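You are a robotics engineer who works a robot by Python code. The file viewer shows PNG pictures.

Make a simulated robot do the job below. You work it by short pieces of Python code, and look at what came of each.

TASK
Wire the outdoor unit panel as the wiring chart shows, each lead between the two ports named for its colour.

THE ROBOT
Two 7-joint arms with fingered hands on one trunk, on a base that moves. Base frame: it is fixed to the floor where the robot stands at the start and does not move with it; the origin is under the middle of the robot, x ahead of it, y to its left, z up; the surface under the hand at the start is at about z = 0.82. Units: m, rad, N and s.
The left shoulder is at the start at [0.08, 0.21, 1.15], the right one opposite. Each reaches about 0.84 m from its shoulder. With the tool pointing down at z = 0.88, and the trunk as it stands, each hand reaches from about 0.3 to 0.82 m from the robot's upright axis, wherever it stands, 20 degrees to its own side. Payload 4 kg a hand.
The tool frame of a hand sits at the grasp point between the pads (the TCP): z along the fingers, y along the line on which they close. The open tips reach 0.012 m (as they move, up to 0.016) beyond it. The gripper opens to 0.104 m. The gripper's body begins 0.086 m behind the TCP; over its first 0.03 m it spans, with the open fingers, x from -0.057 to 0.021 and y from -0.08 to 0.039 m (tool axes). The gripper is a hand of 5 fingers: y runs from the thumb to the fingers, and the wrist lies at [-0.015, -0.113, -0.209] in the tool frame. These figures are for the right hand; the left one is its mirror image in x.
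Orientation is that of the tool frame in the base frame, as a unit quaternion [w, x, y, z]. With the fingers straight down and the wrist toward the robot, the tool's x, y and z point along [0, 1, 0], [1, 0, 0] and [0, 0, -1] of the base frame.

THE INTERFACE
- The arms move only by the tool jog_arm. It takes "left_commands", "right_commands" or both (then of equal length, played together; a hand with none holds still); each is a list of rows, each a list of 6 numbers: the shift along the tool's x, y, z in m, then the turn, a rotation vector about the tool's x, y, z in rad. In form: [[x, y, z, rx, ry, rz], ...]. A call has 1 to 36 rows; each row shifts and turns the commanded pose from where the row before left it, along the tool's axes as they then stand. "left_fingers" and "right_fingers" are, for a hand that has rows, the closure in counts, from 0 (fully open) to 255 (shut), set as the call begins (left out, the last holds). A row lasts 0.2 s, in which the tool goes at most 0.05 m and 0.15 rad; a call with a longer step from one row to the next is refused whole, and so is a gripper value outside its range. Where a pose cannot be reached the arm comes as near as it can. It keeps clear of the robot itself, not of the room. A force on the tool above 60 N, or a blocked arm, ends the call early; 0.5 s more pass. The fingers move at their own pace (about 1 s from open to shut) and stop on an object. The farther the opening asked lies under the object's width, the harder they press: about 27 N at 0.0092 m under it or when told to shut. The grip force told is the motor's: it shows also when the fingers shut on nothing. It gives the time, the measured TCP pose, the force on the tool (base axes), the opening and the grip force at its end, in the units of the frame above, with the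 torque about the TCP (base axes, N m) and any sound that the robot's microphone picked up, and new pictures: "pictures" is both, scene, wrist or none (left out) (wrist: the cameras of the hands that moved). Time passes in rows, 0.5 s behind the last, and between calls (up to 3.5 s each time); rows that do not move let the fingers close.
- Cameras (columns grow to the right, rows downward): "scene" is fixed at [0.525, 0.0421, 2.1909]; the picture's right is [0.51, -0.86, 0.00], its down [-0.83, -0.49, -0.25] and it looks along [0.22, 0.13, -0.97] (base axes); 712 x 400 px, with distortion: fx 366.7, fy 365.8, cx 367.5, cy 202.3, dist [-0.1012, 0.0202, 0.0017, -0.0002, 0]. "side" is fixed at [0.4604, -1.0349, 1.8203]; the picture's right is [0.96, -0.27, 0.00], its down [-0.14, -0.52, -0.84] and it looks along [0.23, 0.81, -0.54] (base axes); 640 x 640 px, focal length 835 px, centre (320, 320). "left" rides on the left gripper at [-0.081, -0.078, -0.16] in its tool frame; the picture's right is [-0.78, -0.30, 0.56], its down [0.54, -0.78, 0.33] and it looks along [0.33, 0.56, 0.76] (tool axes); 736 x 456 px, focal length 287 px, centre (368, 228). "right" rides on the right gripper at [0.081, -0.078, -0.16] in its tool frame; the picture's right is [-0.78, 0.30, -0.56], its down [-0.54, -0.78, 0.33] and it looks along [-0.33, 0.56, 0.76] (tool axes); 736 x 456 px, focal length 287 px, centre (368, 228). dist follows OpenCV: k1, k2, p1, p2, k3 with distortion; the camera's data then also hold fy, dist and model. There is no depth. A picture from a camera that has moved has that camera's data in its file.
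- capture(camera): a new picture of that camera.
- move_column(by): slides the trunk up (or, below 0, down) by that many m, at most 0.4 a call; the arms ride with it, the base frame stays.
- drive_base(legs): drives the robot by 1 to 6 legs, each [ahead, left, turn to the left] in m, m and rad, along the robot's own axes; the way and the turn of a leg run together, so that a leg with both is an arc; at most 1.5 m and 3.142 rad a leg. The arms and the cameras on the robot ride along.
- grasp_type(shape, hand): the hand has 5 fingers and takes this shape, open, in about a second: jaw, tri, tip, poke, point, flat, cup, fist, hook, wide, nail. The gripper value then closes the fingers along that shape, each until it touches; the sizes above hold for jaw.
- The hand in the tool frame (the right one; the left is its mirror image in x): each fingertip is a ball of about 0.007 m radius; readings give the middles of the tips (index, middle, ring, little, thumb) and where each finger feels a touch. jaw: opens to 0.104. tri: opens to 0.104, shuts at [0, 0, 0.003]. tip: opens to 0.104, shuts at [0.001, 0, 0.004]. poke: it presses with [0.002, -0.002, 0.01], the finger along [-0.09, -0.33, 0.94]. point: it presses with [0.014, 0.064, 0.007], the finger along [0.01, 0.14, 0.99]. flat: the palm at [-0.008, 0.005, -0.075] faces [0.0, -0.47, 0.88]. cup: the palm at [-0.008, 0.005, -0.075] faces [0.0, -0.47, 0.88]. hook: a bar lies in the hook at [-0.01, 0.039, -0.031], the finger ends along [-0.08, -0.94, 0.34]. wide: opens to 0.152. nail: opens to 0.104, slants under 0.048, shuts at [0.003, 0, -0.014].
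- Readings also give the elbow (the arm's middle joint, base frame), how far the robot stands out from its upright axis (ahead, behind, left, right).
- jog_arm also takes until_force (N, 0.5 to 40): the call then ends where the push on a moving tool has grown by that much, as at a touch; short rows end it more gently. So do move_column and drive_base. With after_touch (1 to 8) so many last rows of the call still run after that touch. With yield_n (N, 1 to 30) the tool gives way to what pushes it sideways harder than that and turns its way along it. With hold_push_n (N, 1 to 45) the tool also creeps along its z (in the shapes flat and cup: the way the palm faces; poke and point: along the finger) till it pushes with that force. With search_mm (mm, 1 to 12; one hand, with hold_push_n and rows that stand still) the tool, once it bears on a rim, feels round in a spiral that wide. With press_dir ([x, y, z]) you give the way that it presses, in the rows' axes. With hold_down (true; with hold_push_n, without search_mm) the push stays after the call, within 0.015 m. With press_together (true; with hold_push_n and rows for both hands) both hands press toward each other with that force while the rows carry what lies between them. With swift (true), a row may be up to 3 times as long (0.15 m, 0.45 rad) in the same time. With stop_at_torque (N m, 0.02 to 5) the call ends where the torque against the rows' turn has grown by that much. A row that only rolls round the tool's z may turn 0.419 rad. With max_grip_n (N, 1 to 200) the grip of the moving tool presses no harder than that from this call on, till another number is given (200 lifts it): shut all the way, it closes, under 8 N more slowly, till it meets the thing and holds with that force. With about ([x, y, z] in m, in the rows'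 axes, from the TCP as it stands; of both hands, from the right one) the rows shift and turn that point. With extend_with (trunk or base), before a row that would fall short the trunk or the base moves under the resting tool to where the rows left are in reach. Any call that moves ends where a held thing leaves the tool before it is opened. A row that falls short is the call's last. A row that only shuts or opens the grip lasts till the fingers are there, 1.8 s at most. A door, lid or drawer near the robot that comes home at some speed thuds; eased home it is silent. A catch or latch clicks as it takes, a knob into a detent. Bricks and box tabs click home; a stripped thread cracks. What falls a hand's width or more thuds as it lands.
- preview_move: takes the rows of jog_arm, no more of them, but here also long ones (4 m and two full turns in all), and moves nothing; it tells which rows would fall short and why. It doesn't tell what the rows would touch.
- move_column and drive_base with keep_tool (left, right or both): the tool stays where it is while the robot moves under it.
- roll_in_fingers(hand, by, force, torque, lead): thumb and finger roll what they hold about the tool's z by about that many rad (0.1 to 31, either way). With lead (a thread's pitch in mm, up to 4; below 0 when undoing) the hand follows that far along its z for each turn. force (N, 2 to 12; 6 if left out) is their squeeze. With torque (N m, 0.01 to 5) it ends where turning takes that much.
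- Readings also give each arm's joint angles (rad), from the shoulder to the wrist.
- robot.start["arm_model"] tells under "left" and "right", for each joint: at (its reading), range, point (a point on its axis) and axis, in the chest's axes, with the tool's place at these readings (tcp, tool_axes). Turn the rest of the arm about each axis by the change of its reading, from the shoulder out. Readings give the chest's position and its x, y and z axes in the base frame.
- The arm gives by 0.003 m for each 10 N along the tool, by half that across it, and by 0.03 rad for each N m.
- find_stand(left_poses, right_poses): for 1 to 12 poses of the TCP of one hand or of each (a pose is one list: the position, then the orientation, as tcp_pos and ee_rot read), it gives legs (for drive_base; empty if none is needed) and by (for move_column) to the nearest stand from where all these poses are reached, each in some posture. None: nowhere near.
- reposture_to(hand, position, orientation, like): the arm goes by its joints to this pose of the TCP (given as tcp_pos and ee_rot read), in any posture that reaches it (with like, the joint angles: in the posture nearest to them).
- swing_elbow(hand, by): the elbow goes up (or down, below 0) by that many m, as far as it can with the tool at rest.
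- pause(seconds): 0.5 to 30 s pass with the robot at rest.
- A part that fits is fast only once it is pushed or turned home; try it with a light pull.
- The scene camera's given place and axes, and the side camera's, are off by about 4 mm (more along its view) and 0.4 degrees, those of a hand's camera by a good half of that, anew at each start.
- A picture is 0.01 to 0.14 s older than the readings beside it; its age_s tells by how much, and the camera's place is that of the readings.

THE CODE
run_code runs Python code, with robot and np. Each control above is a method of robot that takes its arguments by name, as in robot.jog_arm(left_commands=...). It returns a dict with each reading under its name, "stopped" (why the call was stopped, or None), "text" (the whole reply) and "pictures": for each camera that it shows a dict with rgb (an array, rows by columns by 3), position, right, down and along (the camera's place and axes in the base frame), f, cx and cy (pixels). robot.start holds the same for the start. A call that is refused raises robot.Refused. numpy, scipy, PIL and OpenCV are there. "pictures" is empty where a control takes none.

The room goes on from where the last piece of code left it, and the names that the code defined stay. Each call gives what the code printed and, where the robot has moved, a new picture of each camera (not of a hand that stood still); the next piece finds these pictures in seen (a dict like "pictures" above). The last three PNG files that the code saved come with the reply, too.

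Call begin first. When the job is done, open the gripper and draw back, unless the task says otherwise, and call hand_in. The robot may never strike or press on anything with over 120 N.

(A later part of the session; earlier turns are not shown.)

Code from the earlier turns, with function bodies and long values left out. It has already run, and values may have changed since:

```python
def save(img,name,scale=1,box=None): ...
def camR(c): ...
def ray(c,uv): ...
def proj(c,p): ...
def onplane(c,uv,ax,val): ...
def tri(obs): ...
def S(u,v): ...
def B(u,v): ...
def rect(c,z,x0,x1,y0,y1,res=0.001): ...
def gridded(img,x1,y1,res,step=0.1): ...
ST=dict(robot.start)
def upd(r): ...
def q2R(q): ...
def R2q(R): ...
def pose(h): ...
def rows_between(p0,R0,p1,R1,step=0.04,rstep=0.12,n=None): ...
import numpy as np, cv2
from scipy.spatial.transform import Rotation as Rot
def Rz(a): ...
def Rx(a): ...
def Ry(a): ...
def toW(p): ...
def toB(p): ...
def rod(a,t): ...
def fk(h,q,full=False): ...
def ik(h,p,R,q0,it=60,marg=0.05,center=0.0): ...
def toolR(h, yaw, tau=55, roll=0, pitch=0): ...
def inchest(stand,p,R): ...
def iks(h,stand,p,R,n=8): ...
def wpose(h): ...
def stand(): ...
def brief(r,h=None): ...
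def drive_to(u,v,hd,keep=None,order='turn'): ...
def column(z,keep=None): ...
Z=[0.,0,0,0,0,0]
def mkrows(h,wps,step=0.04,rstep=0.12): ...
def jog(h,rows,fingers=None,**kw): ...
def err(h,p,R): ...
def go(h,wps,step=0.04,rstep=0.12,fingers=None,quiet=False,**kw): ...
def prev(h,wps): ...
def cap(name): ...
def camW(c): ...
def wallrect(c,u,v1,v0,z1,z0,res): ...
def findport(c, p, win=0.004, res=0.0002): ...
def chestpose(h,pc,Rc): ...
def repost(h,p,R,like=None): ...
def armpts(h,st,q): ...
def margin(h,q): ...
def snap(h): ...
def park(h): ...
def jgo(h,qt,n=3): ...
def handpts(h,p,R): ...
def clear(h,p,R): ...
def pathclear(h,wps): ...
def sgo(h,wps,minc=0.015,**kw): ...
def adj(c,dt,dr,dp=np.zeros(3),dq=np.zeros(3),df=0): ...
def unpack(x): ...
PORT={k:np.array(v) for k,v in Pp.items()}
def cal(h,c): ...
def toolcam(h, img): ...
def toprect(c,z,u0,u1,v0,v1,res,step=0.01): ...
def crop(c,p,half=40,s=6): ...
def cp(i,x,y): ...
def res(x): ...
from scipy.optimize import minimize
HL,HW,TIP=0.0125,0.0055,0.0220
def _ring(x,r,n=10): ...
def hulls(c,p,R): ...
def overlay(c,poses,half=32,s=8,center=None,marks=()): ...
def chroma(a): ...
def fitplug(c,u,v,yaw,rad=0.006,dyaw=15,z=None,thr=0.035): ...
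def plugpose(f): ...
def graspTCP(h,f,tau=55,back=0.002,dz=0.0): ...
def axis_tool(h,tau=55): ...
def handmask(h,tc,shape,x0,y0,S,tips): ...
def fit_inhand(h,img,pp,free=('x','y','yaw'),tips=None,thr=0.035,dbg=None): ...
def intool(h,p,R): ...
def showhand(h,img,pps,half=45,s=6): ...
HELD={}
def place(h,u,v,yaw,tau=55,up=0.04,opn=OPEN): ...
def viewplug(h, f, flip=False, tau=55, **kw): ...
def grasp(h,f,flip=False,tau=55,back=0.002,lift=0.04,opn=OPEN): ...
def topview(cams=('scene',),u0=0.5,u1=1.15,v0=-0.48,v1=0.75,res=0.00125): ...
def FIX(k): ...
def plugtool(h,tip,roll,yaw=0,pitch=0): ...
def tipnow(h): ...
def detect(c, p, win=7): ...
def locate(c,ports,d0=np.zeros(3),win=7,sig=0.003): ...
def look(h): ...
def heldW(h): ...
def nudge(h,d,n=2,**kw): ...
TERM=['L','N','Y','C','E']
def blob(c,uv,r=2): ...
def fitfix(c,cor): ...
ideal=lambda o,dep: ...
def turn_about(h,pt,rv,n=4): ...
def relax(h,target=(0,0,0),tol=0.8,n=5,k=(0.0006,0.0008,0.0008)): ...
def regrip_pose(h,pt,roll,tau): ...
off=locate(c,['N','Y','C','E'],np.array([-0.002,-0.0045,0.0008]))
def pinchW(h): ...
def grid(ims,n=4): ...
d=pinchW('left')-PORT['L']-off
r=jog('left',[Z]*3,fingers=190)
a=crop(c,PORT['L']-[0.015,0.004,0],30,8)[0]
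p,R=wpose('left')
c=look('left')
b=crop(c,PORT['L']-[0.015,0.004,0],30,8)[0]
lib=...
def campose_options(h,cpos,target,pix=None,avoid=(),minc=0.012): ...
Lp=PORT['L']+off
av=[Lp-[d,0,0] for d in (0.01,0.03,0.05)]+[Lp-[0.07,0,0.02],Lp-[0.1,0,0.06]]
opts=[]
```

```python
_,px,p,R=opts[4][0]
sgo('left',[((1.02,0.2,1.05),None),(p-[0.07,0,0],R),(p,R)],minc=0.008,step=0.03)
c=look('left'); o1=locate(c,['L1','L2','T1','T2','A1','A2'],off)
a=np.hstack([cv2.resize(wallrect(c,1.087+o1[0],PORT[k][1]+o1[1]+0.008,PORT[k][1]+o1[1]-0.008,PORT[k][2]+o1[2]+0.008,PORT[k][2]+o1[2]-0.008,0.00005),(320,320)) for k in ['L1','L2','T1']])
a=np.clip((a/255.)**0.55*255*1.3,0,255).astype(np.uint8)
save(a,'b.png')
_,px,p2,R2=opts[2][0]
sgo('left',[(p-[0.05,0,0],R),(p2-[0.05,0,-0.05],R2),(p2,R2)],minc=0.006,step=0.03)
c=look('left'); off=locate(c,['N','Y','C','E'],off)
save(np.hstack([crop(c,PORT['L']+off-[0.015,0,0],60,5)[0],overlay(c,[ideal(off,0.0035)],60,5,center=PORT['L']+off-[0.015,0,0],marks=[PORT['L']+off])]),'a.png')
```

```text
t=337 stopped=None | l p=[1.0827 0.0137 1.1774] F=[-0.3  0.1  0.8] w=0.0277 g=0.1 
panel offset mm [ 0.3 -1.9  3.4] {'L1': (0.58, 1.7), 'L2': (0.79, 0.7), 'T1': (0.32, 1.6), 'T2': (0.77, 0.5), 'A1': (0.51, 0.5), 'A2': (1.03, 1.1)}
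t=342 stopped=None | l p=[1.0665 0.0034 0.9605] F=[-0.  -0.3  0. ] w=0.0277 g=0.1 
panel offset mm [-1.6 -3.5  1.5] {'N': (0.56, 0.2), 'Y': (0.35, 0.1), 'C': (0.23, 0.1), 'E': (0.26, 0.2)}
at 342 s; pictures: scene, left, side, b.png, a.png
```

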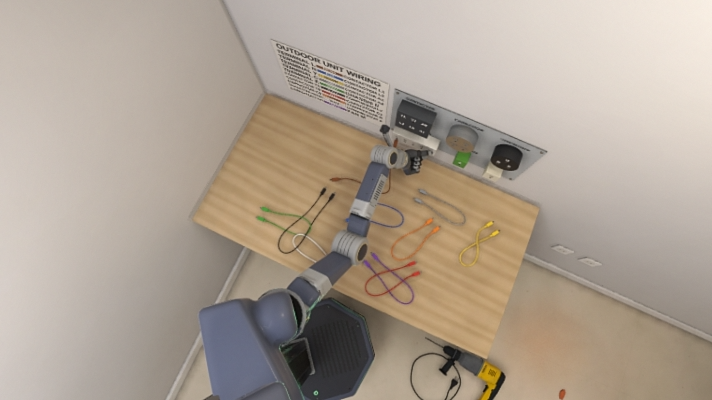

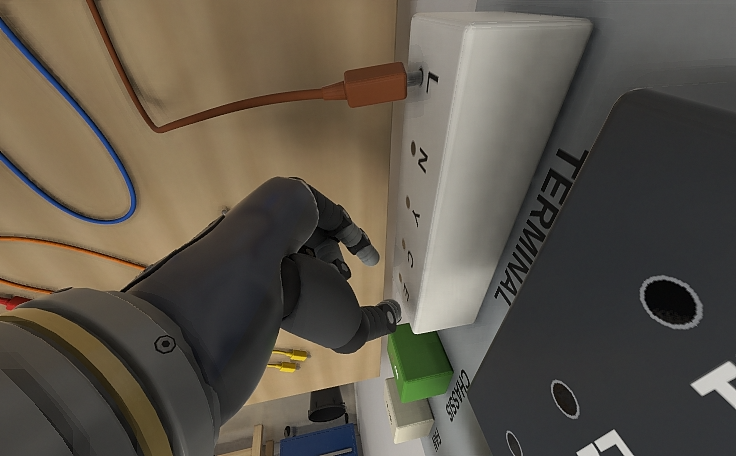

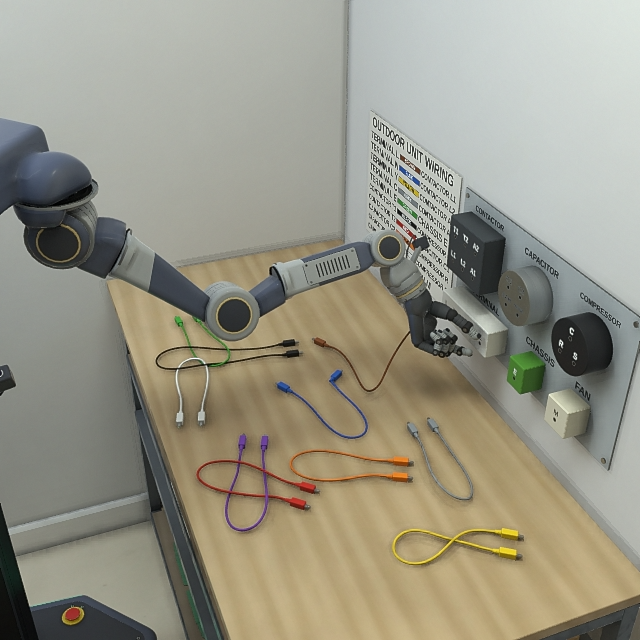

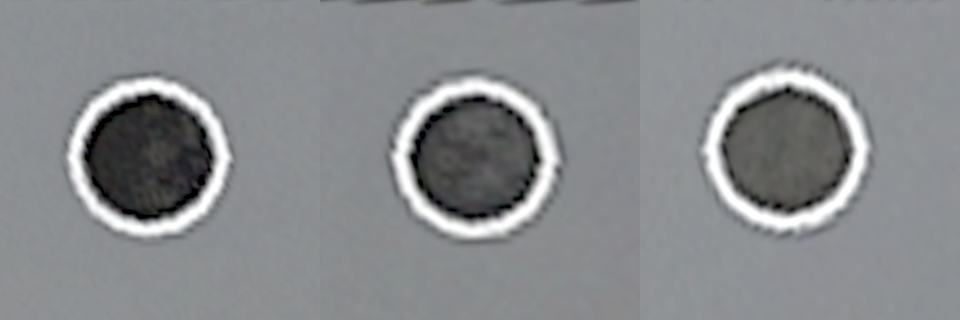

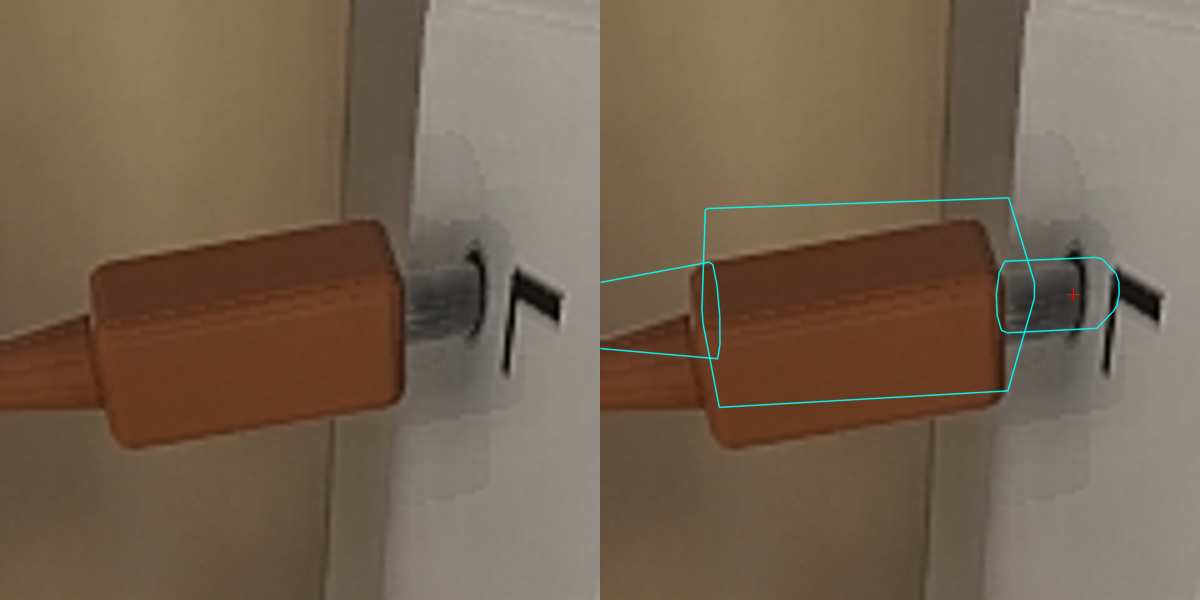

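```python
off=np.array([-0.0015,-0.004,0.001])
g=PORT['L']+off+[0.003-TIP-0.002,-0.0025,-0.0015]
p,R=regrip_pose('left',g,0,35)
pc,Rc=wpose('left')
sgo('left',[(pc+[-0.03,0,0.04],None),(p+[-0.02,0,0.05],R)],minc=0.005,step=0.02,quiet=True)
sgo('left',[(p,R)],minc=0.0,step=0.008)
c=look('left'); off=locate(c,['N','Y','C','E'],off)
sdc=FIX('side')
pt,Rt=wpose('left'); tips=[pt+Rt@np.array(ST['left_fingertips'][i]) for i in (0,4)]; print((np.mean(tips,0)-PORT['L']-off)*1000)
ideal=lambda o,dep,k='L',ro=0:(PORT[k]+o+[dep-TIP,0,0],Rx(np.radians(ro)))
a=overlay(c,[ideal(off,0.003)],30,10,center=PORT['L']-[0.02,0,0],marks=[PORT['L']+off]+tips)
b=overlay(sdc,[ideal(0,0.003)],20,15,marks=[PORT['L']]+[t-off for t in tips])
save(np.hstack([a,b]),'a.png')
```

```text
t=348 stopped=None | l p=[1.063  0.1259 0.9565] F=[-0.  -0.5  0.1] w=0.0277 g=0.1 
panel offset mm [-0.6 -2.5  0.4] {'N': (0.82, 0.2), 'Y': (0.99, 0.0), 'C': (0.85, 0.2)}
[-20.6524  -1.7836  -3.0357]
at 349 s; pictures: scene, left, side, a.png
```

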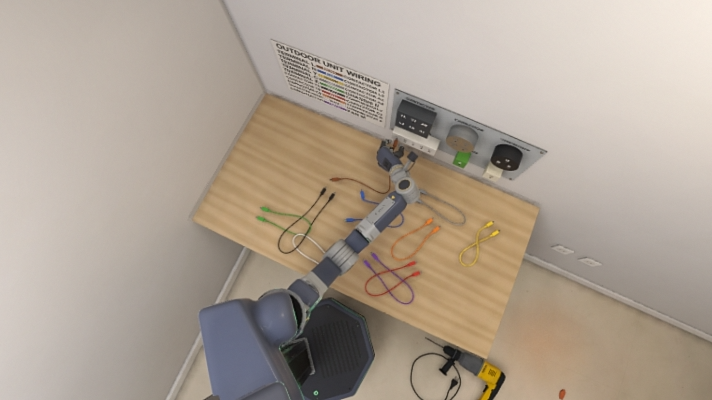

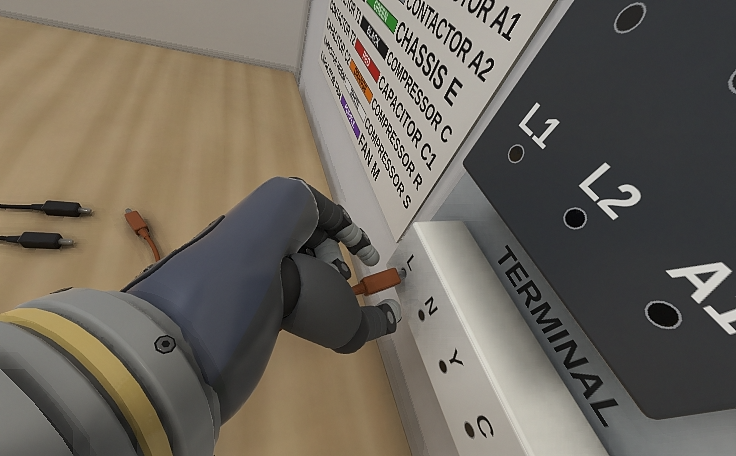

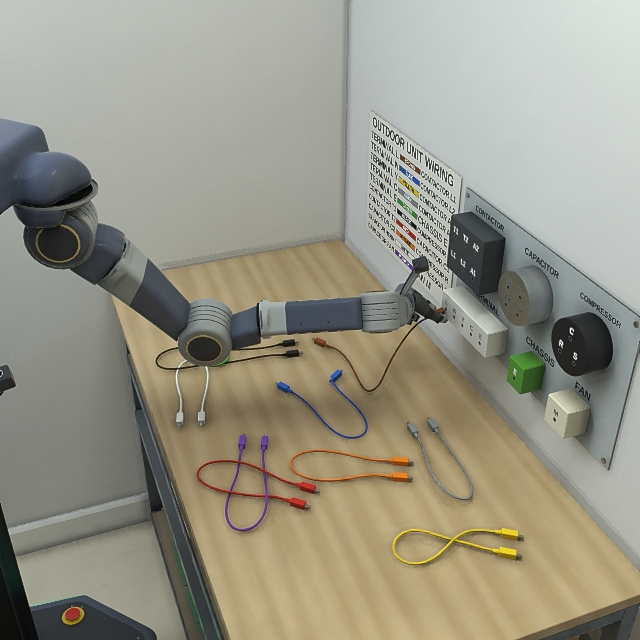

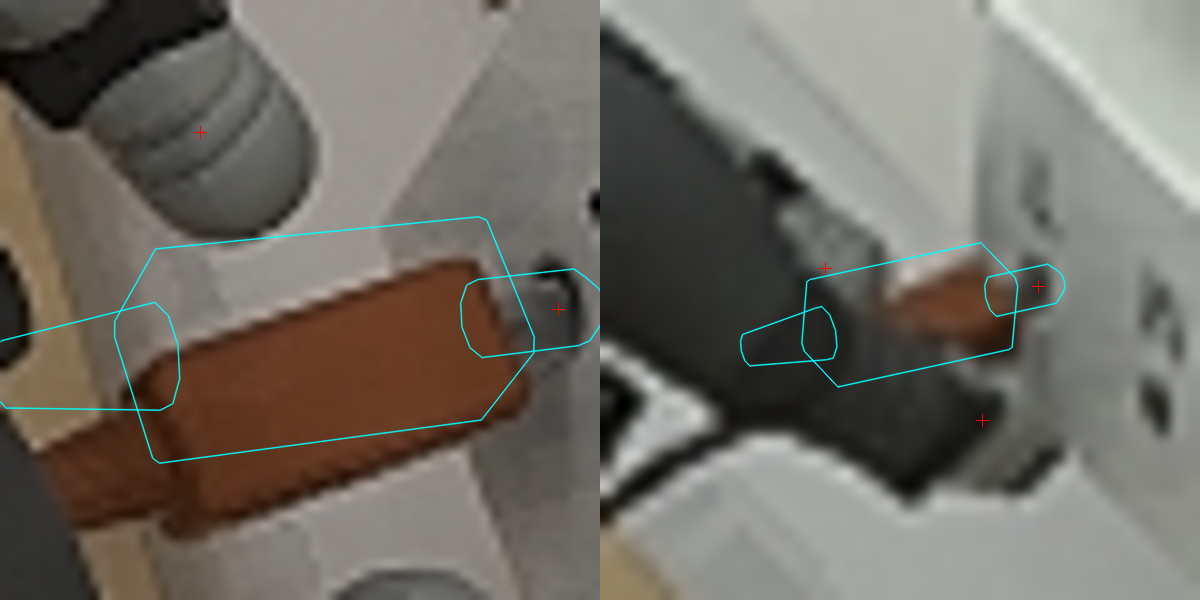

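```python
nudge('left',[-0.001,-0.001,0.002])
r=jog('left',[Z]*5,fingers=255); brief(r,'left')
d=pinchW('left')-PORT['L']-off; print(d*1000)
nudge('left',[0,-d[1],-d[2]]); r=upd(robot.pause(seconds=0.5)); brief(r,'left')
ims=[]
for i in range(9):
    c=look('left'); ims.append(overlay(c,[ideal(off,0.003)],30,5,center=PORT['L']-[0.015,0,0]))
    r=nudge('left',[-0.0015,0,0],2); 
    r=upd(robot.pause(seconds=0.5)); F=toW(r['left_mean force']); print(((pinchW('left')-PORT['L']-off)*1000).round(1),F.round(1))
    if F[0]>16: break
c=look('left'); ims.append(overlay(c,[ideal(off,0.003)],30,5,center=PORT['L']-[0.015,0,0]))
save(grid(ims,5),'a.png')
```

```text
t=352 stopped=None | l p=[1.0606 0.1269 0.9582] F=[-0.3  1.1 -0. ] w=0.0058 g=27.2 left_touch: [[-0.001, 0.007, 0.0051], -, -, -, [-0.0003, -0.0054, 0.0024]]
[-22.7932  -0.9626  -0.8939]
t=353 stopped=None | l p=[1.0606 0.1269 0.9582] F=[-1.3  2.5 -0.4] w=0.0058 g=27.3 left_touch: [[-0.0016, 0.0063, 0.0048], -, -, -, [-0.0002, -0.0049, 0.0025]]
[-23.5  -0.8  -1.7] [ 1.3  1.7 -0.4]
[-24.8  -0.6   0.1] [ 0.5  1.6 -0.5]
[-25.8  -1.7  -1.1] [-0.2 -0.2  0.1]
[-26.2  -2.    0.1] [-0.   0.1 -0.2]
[-28.6  -0.9   0.4] [-0.4  0.1  0.3]
[-30.9  -2.1   0.7] [-0.  -0.3  0.4]
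[-31.7  -2.    1.4] [-0.1  0.2 -0. ]
[-33.8  -3.6   1.4] [ 0.2 -0.2 -0.4]
[-35.3  -1.9   1. ] [ 0.3 -0.1 -0.2]
at 371 s; pictures: scene, left, side, a.png
```

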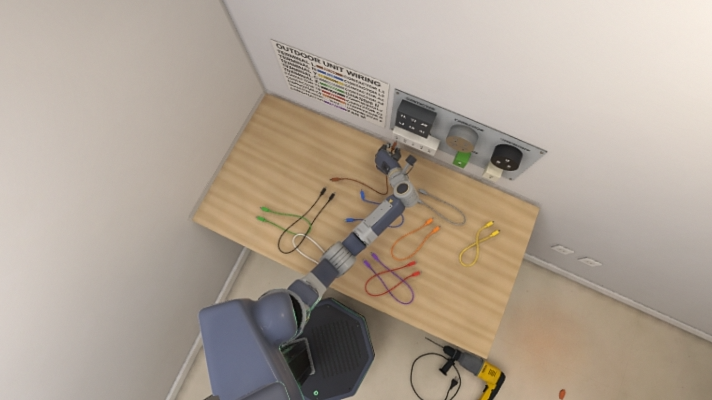

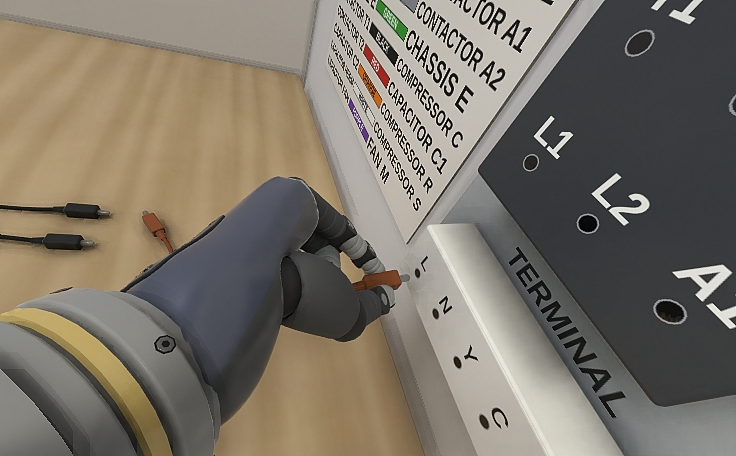

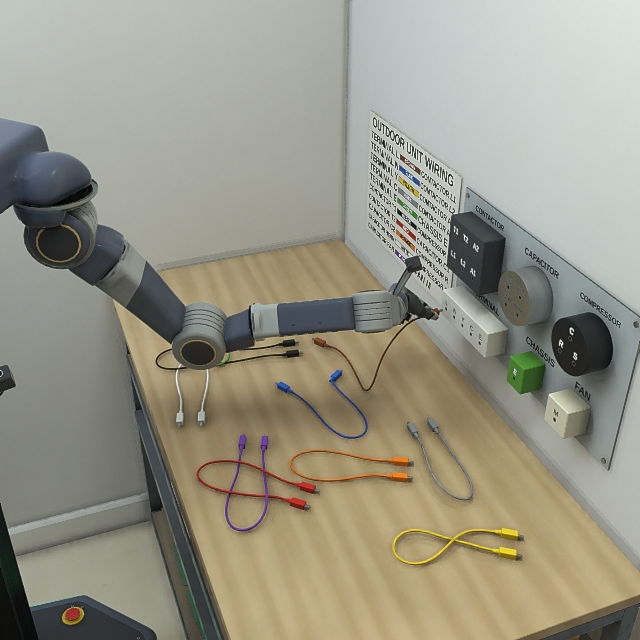

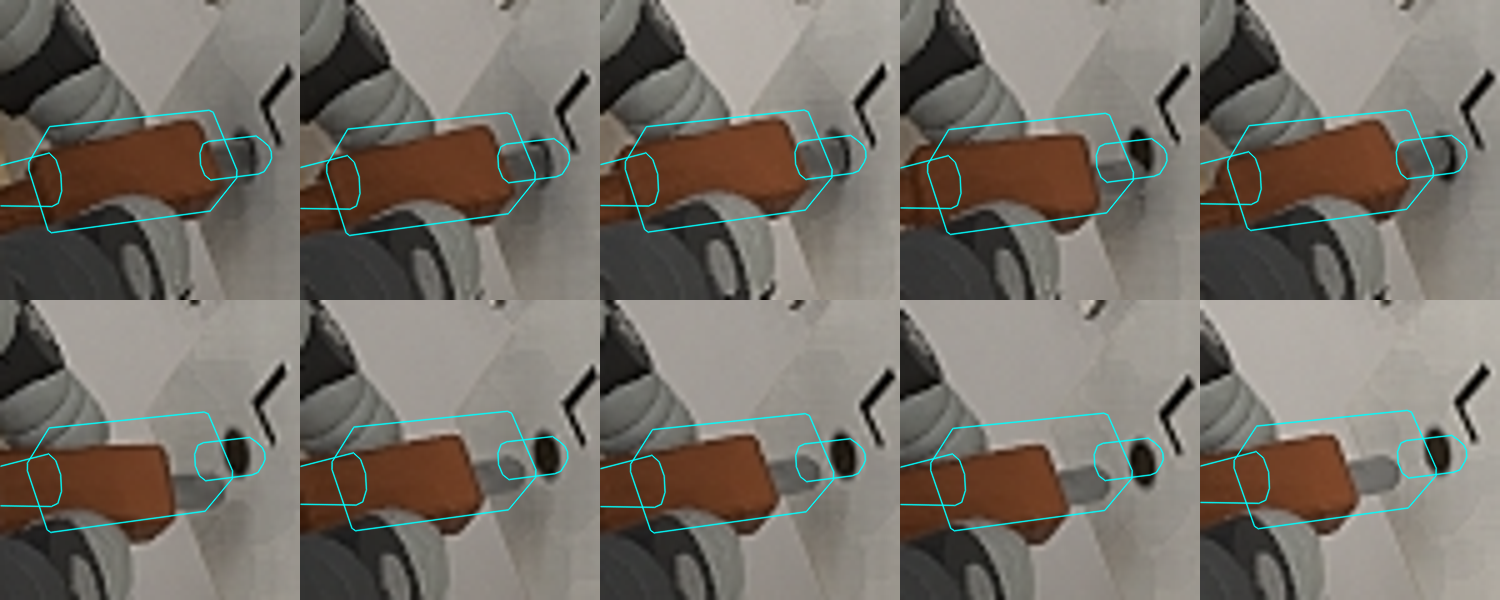

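```python
ims=[]
for i in range(10):
    upd(robot.pause(seconds=0.5)); img=robot.capture(camera='left')['pictures']['left']['rgb']
    ims.append(crop(toolcam('left',img),np.array([-0.004,0,0.008]),30,5)[0])
    print(ST['left_gripper_force'],ST['left_gripper_width'],ST['left_touch'][0],ST['left_touch'][4])
save(grid(ims,5),'a.png')
```

```text
26.6 0.0058 [-0.0007, 0.0055, 0.0039] [-0.0007, -0.0068, 0.0019]
27.2 0.0058 [-0.0009, 0.0051, 0.0039] [-0.0008, -0.0069, 0.0022]
27.1 0.0058 [-0.0014, 0.0059, 0.0035] [-0.0021, -0.0071, 0.0029]
27.0 0.0058 [-0.0005, 0.0066, 0.0039] [-0.0017, -0.0072, 0.0027]
27.2 0.0058 [-0.0002, 0.0061, 0.0035] [-0.0009, -0.0066, 0.002]
26.8 0.0058 [-0.0008, 0.0061, 0.0039] [-0.002, -0.0069, 0.0022]
26.8 0.0058 [-0.0013, 0.0058, 0.0045] [-0.0012, -0.0071, 0.002]
27.1 0.0058 [-0.0013, 0.0064, 0.004] [-0.0002, -0.0072, 0.0028]
27.3 0.0058 [-0.0009, 0.0061, 0.0041] [-0.0008, -0.0072, 0.0019]
27.3 0.0058 [-0.0009, 0.0059, 0.0042] [-0.0012, -0.0068, 0.0024]
at 376 s; pictures: scene, side, a.png
```

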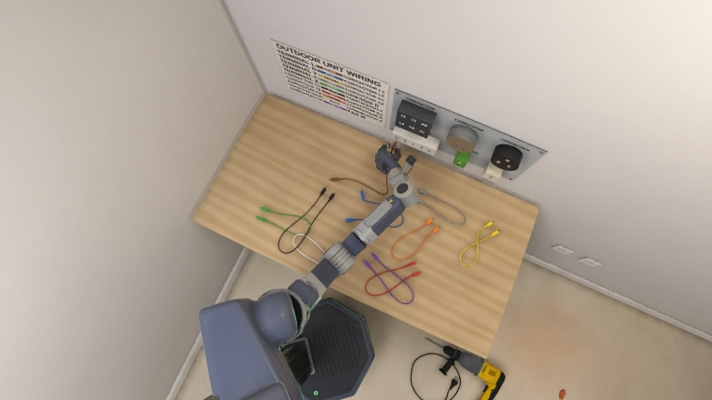

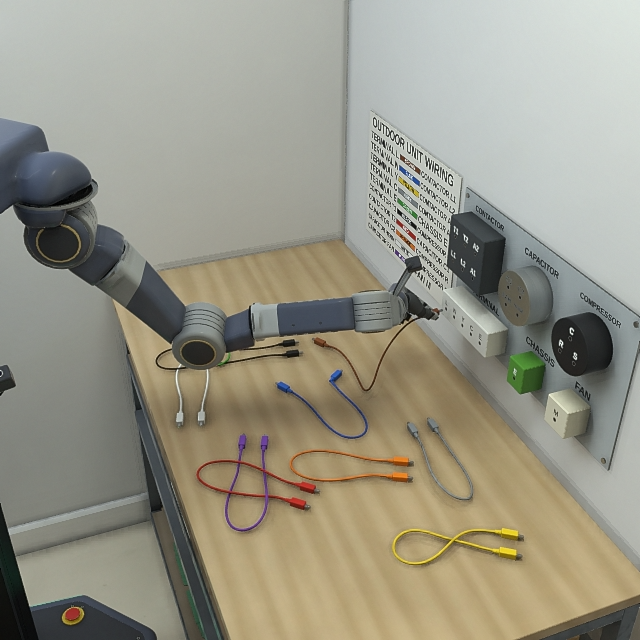

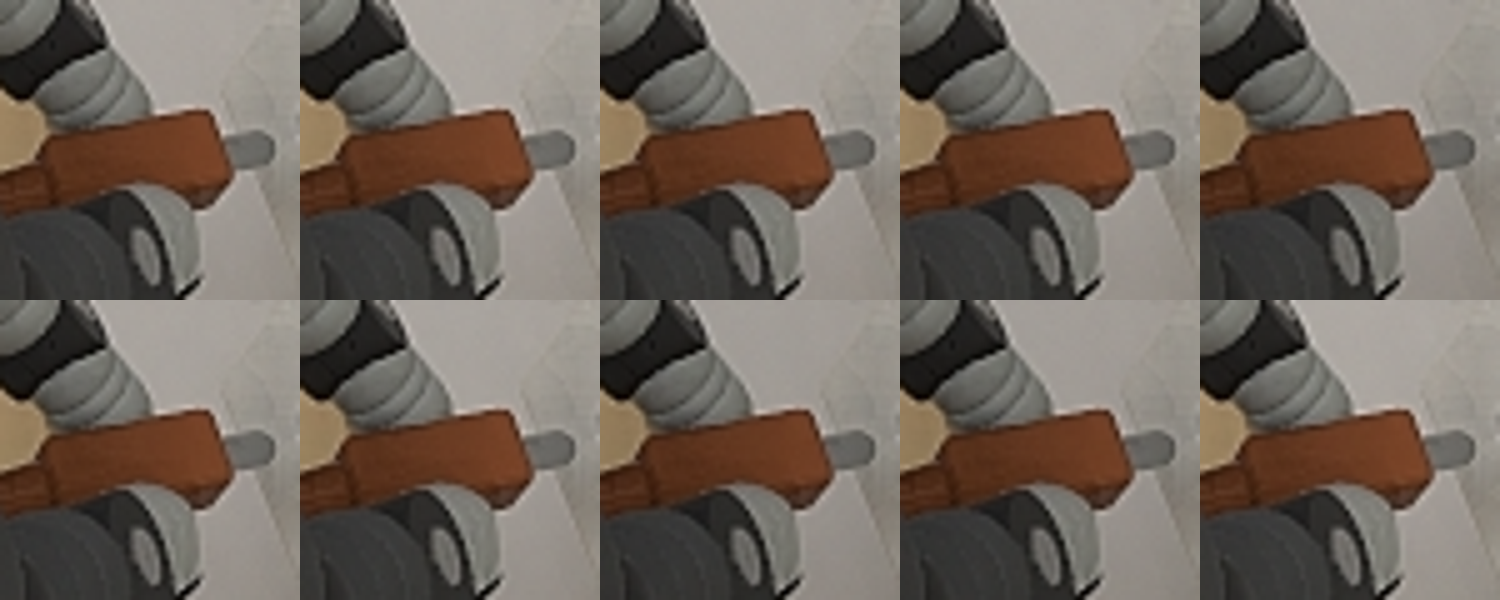

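```python
lib='''
def feat(im):
    ch=chroma(im); l=np.log(im.astype(np.float32).mean(2)+10)
    return np.dstack([ch[...,0],ch[...,2],l])
def bodymask(im,inner,kind):
    f=feat(im); ch=chroma(im)
    if kind in('black','white','grey'):
        mu=np.median(f[inner],0); d=np.sqrt(((f[...,:2]-mu[:2])**2).sum(2)/0.03**2+(f[...,2]-mu[2])**2/0.45**2); return np.clip((1-d)*3,-1,1)
    sat=np.linalg.norm(ch-1/3,axis=2); sel=inner&(sat>=np.percentile(sat[inner],50)); mu=np.median(ch[sel],0)
    dn=np.linalg.norm(mu-1/3); wood=np.array([0.415,0.34,0.245]); d=np.linalg.norm(ch-mu,axis=2)
    do=np.minimum(np.linalg.norm(ch-1/3,axis=2),np.linalg.norm(ch-wood,axis=2))
    return np.clip(4*(do-d)/(do+d+1e-6)+0.4,-1,1)*np.where(d>1.2*dn,0,1)-np.where(d>1.2*dn,1,0)
def fit2(h,img,kind,pp=None,free=('x','y','yaw'),side=None,off=np.zeros(3),dbg=False,reg=None,quiet=False):
    tc=toolcam(h,img); tips=ST[h+'_fingertips']; p0,R0=pp or HELD[h]; S=4; terms=[]
    im,(x0,y0,_)=crop(tc,p0,50,S); hm=handmask(h,tc,im.shape[:2],x0,y0,S,tips)
    M0=np.zeros(im.shape[:2],np.uint8); cv2.fillConvexPoly(M0,((hulls(tc,p0,R0)[0]-[x0,y0]+0.5)*S).astype(np.int32),1)
    inner=(cv2.erode(M0,np.ones((13,13)))>0)&~hm
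    m=bodymask(im,inner,kind)
    tm=np.zeros(im.shape[:2],np.uint8)
    th=np.array(tips[4])
    for t in np.linspace(0,1,12):
        pt=th+(np.array([0,-0.035,-0.05])-th)*t; q=(proj(tc,pt)-[x0,y0]+0.5)*S; cv2.circle(tm,(int(q[0]),int(q[1])),int((0.0115+0.013*t)*tc['f']/np.dot(pt-tc['position'],tc['along'])*S),1,-1)
    if kind in('black','white','grey'): m[hm]=0
    else: m[hm&(m<0)]*=0.25; m[(tm>0)&(m<0)]=0
    terms.append((lambda p,R:hulls(tc,p,R),m,x0,y0,S,1.0))
    if side is not None:
        pt,Rt=wpose(h); S2=8; W=lambda p,R:(pt+Rt@p-off,Rt@R)
        im2,(x2,y2,_)=crop(side,W(p0,R0)[0],18,S2); M2=np.zeros(im2.shape[:2],np.uint8); cv2.fillConvexPoly(M2,((hulls(side,*W(p0,R0))[0]-[x2,y2]+0.5)*S2).astype(np.int32),1)
        m2=bodymask(im2,M2>0,kind); m2[m2<0]*=0.3
        terms.append((lambda p,R:hulls(side,*W(p,R)),m2,x2,y2,S2,0.5))
    def P(x):
        v=dict(zip(free,x)); g=lambda k:v.get(k,0.)
        piv=np.array([0,0,0.003]); Rp=Rot.from_rotvec(R0[:,1]*np.radians(3*g('pitch'))).as_matrix()
        p=p0+R0@np.array([g('x'),g('y'),g('z')])/1000; R=R0@Rz(np.radians(3*g('yaw')))@Rx(np.radians(5*g('roll')))
        return piv+Rp@(p-piv),Rp@R
    wr=np.array([(reg or {}).get(k,{'z':60,'pitch':40,'roll':20}.get(k,3)) for k in free])
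    def cost(x):
        tot=0
        for hf,mm,xa,ya,Ss,w in terms:
            M=np.zeros(mm.shape,np.uint8); hl=hf(*P(x))
            for k in (0,2): cv2.fillConvexPoly(M,np.round(((hl[k]-[xa,ya]+0.5)*Ss-0.5)*16).astype(np.int32),255,cv2.LINE_AA,4)
            tot-=w*float((M*mm).sum())/255
        return tot+np.sum(wr*np.square(x))
    n=len(free); x=np.zeros(n)
    for sz in (2,1,0.4):
        s=minimize(cost,x,method='Nelder-Mead',options=dict(initial_simplex=np.vstack([x,x+sz*np.eye(n)]),xatol=0.02,fatol=0.1)); x=s.x
    if dbg: save(np.hstack([cv2.resize(((t[1]+1)*127).astype(np.uint8),(300,300)) for t in terms]),'dbg.png')
    if not quiet: print('fit2',{k:round(float(v*(3 if k in('yaw','pitch') else 5 if k=='roll' else 1)),1) for k,v in zip(free,x)})
    return P(x)
def both(h,c,off,port,side=True,s=8):
    a=overlay(c,[heldW(h)],30,s,center=heldW(h)[0]+[0.008,0,0],marks=[PORT[port]+off])
    if not side: return a
    p,R=heldW(h); return np.hstack([a,overlay(FIX('side'),[(p-off,R)],20,int(s*1.5),center=p-off+[0.008,0,0],marks=[PORT[port]])])
'''
open('lib13.py','w').write(lib); exec(lib)
c=look('left'); off=locate(c,TERM+['L1','L2','A1','T1'],off)
Rp=axis_tool('left',35); HELD['left']=(np.array([-0.001,-0.0005,0.003])+Rp[:,0]*0.003,Rp)
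HELD['left']=fit2('left',c['rgb'],'brown',free=('x','y','z','yaw','pitch','roll'),side=FIX('side'),off=off,dbg=True)
t,a=tipnow('left'); print((t-PORT['L']-off)*1000,a)
save(both('left',c,off,'L',s=10),'a.png')
```

```text
panel offset mm [-0.9 -1.7 -0.2] {'L': (0.88, 0.2), 'N': (0.9, 0.3), 'Y': (1.06, 0.3), 'C': (0.9, 0.2), 'L1': (0.56, 0.1), 'L2': (1.07, 0.1), 'A1': (0.85, 0.5), 'T1': (0.47, 0.3)}
fit2 {'x': -2.1, 'y': -2.1, 'z': -0.5, 'yaw': 1.8, 'pitch': -2.5, 'roll': 6.5}
[-11.9729  -3.7975   2.2995] [0.9988 0.0324 0.0362]
at 376 s; pictures: scene, side, dbg.png, a.png
```

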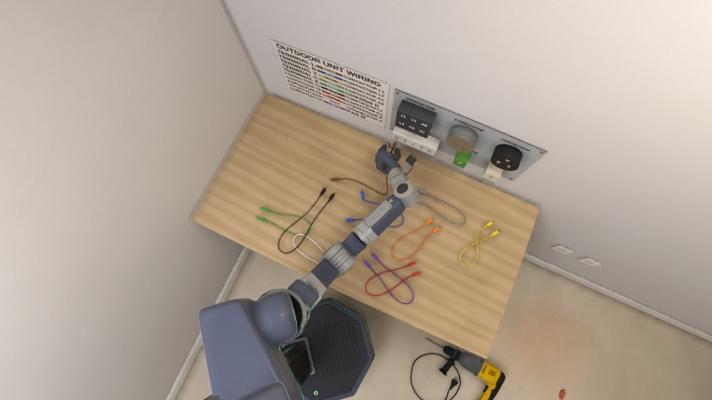

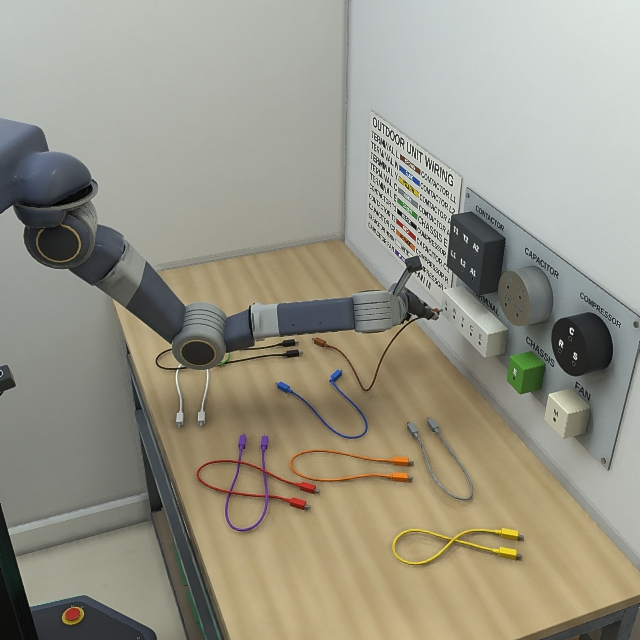

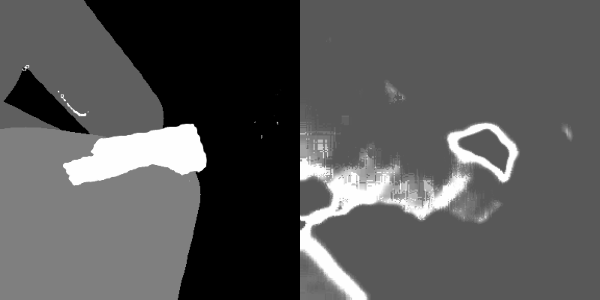

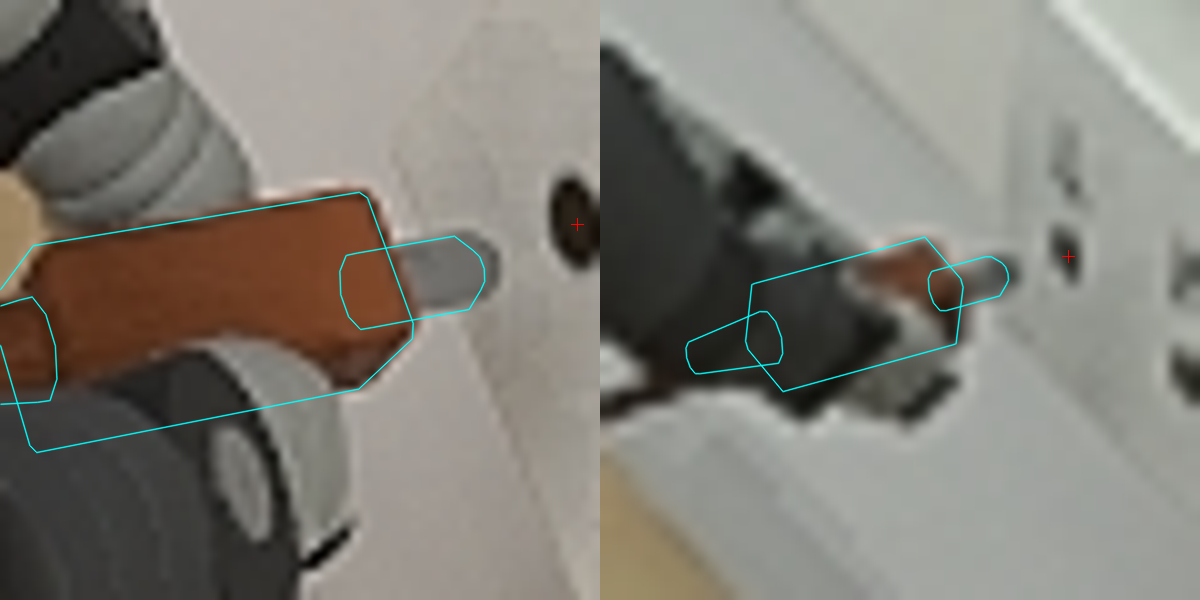

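```python
HELD['left']=(HELD['left'][0]+HELD['left'][1][:,0]*0.001,HELD['left'][1])
p,R=plugtool('left',PORT['L']+off-[0.004,0,0],6); go('left',[(p,R)],step=0.003,rstep=0.03,quiet=True)
for it in range(2):
    c=look('left'); off=locate(c,['N','Y','C','L1','L2','A1','T1'],off); HELD['left']=fit2('left',c['rgb'],'brown')
    t,a=tipnow('left'); d=t-PORT['L']-off; print(d*1000,a)
    if it==0: nudge('left',[0,-d[1],-d[2]])
ims=[both('left',c,off,'L',False,5)]
for i in range(9):
    r=nudge('left',[0.0015,0,0],2); r=upd(robot.pause(seconds=0.5)); F=toW(r['left_mean force']); print(((tipnow('left')[0]-PORT['L']-off)*1000).round(1),F.round(1))
    c=look('left'); ims.append(overlay(c,[ideal(off,0.003)],30,5,center=PORT['L']-[0.015,0,0]))
    if F[0]<-9: break
save(grid(ims,5),'a.png')
```

```text
panel offset mm [-1.5 -3.2  0.3] {'N': (0.89, 0.4), 'Y': (0.96, 0.6), 'C': (0.81, 0.3), 'L1': (0.56, 0.2), 'L2': (0.96, 0.2), 'A1': (0.5, 0.3), 'T1': (0.46, 0.2)}
fit2 {'x': -1.0, 'y': -0.0, 'yaw': -0.0}
[-6.2336  0.3192  0.6666] [ 1.      0.0009 -0.0007]
panel offset mm [-1.  -3.7  0.4] {'N': (0.88, 0.4), 'Y': (0.98, 0.8), 'C': (0.82, 0.4), 'L1': (0.55, 0.2), 'L2': (0.98, 0.2), 'A1': (0.5, 0.8), 'T1': (0.46, 0.5)}
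fit2 {'x': 0.0, 'y': 0.0, 'yaw': -0.0}
[-5.6457  0.0198  0.0739] [ 1.      0.0007 -0.0007]
[-2.5  0.8 -0.4] [ 0.   0.2 -0. ]
[-1.3  0.5 -1. ] [-0.3 -0.6 -0.3]
[ 0.2  0.8 -0.4] [-1.6 -0.3 -0.3]
[-0.1  0.1  0.5] [-3.1  0.8  0. ]
[0.3 1.7 0.7] [-3.6  0.1  0.4]
[ 0.6 -0.  -0.8] [-6.2  0.5 -0.1]
[ 3.4  0.4 -0.3] [-7.4  0.1  0.2]
[ 3.4  1.7 -0.7] [-10.5   0.7   0.2]
at 392 s; pictures: scene, left, side, a.png
```

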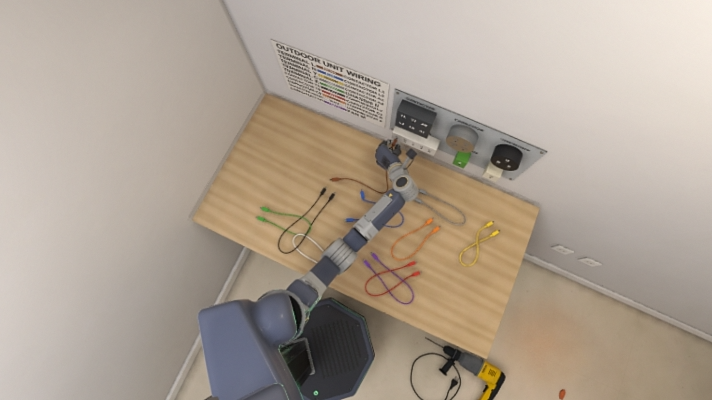

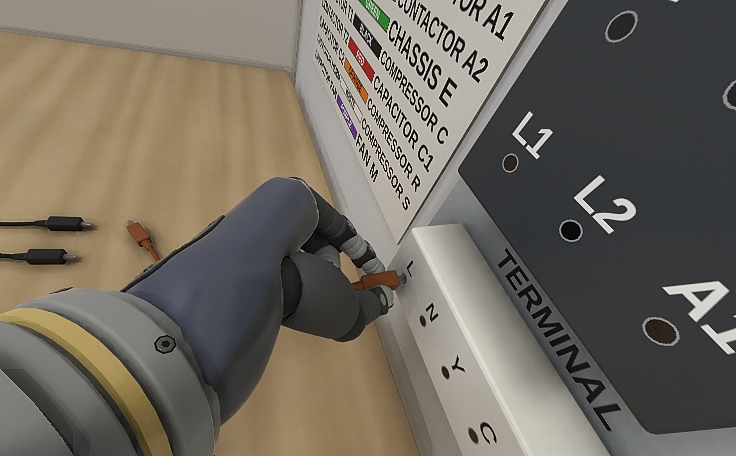

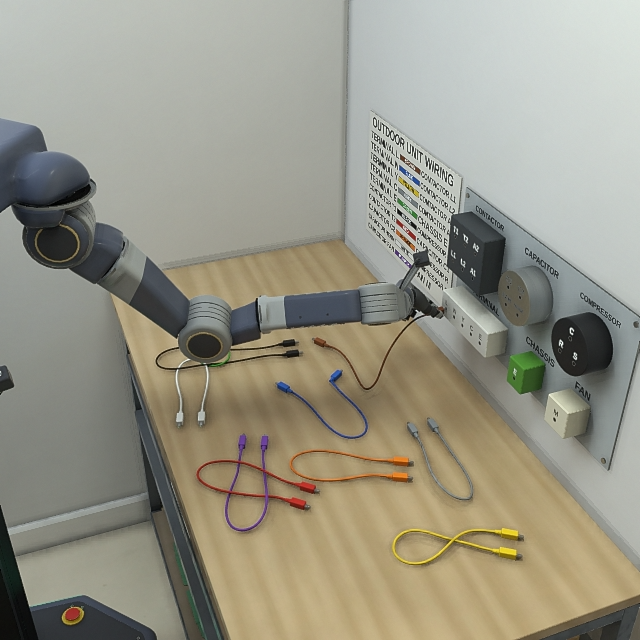

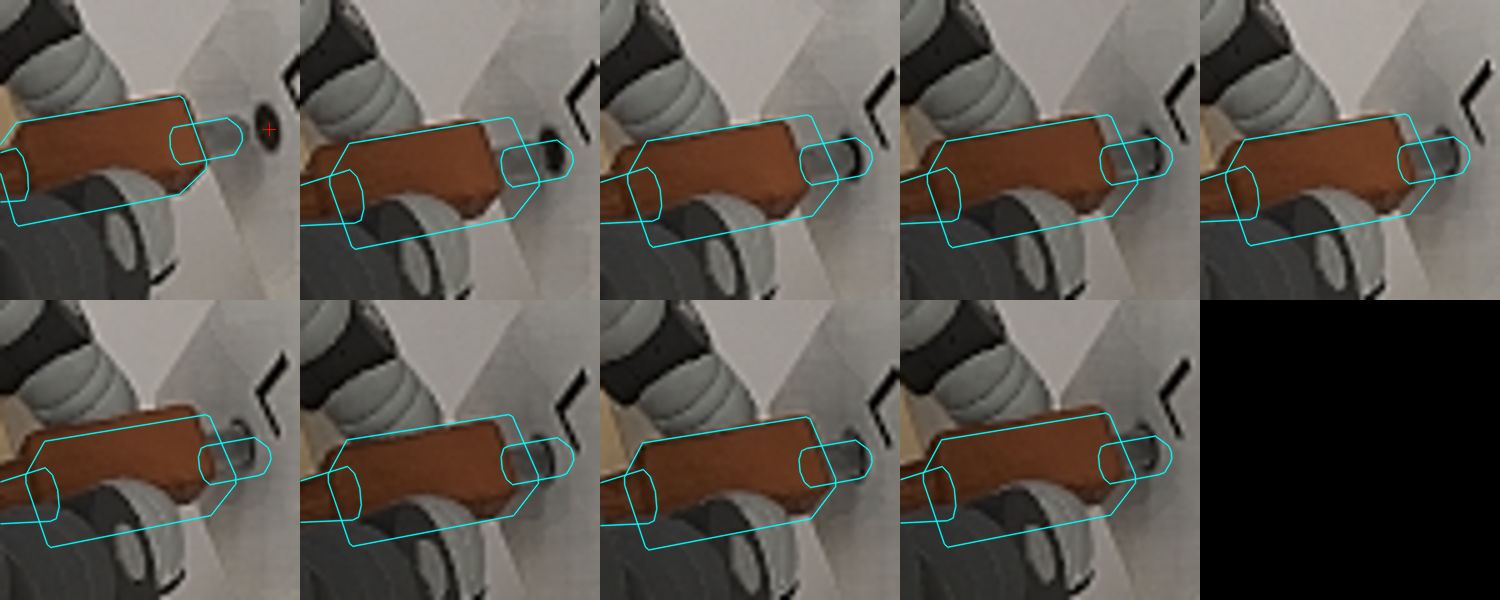

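```python
ims=[]
for i in range(10):
    r=nudge('left',[0.0015,F[1]*0.0003,F[2]*0.0003],2); 
    ex=[l for l in r['text'].split('\n') if 'sound' in l or 'heard' in l]; 
    r=upd(robot.pause(seconds=0.5)); F=toW(r['left_mean force']); print(((tipnow('left')[0]-PORT['L']-off)*1000).round(1),F.round(1),ex,r['left_touch'][4])
    c=look('left'); o=locate(c,['N','Y','C','L1','L2','A1','T1'],off) if False else off
    ims.append(crop(c,PORT['L']-[0.015,0.003,0],30,5)[0])
    if F[0]<-24: break
save(grid(ims,5),'a.png')
```

```text
[ 2.8  0.3 -0.5] [-13.3   1.5   0.7] [] [-0.0001, -0.0063, 0.0025]
[4.3 0.2 1. ] [-16.1  -0.3   0.3] [] [0.0001, -0.0069, 0.0016]
[ 7.7 -0.3  1.4] [-10.5  -1.   -0. ] ['heard: snap'] [-0.0023, -0.0064, 0.0023]
[ 8.2 -0.3  1.4] [-13.5  -1.2   1.4] [] [-0.0005, -0.0062, 0.0018]
[8.6 0.3 1.4] [-13.8  -0.4   1. ] [] [-0.0011, -0.0058, 0.0024]
[9.1 0.3 1.6] [-16.9  -0.3   1.4] [] [0.0007, -0.0063, 0.0025]
[10.7  0.3  2.9] [-18.4  -1.1   0.9] [] [0.001, -0.005, 0.0018]
[10.8 -0.3  3.3] [-19.7  -0.9   1.3] [] [0.0019, -0.0062, 0.0015]
[12.3 -0.2  4.1] [-20.6  -1.1   2. ] [] [0.0023, -0.0059, 0.0026]
[12.4  0.2  3.5] [-23.3  -0.7   1.4] [] [0.0027, -0.0061, 0.0012]
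at 409 s; pictures: scene, right, left, side, a.png
```

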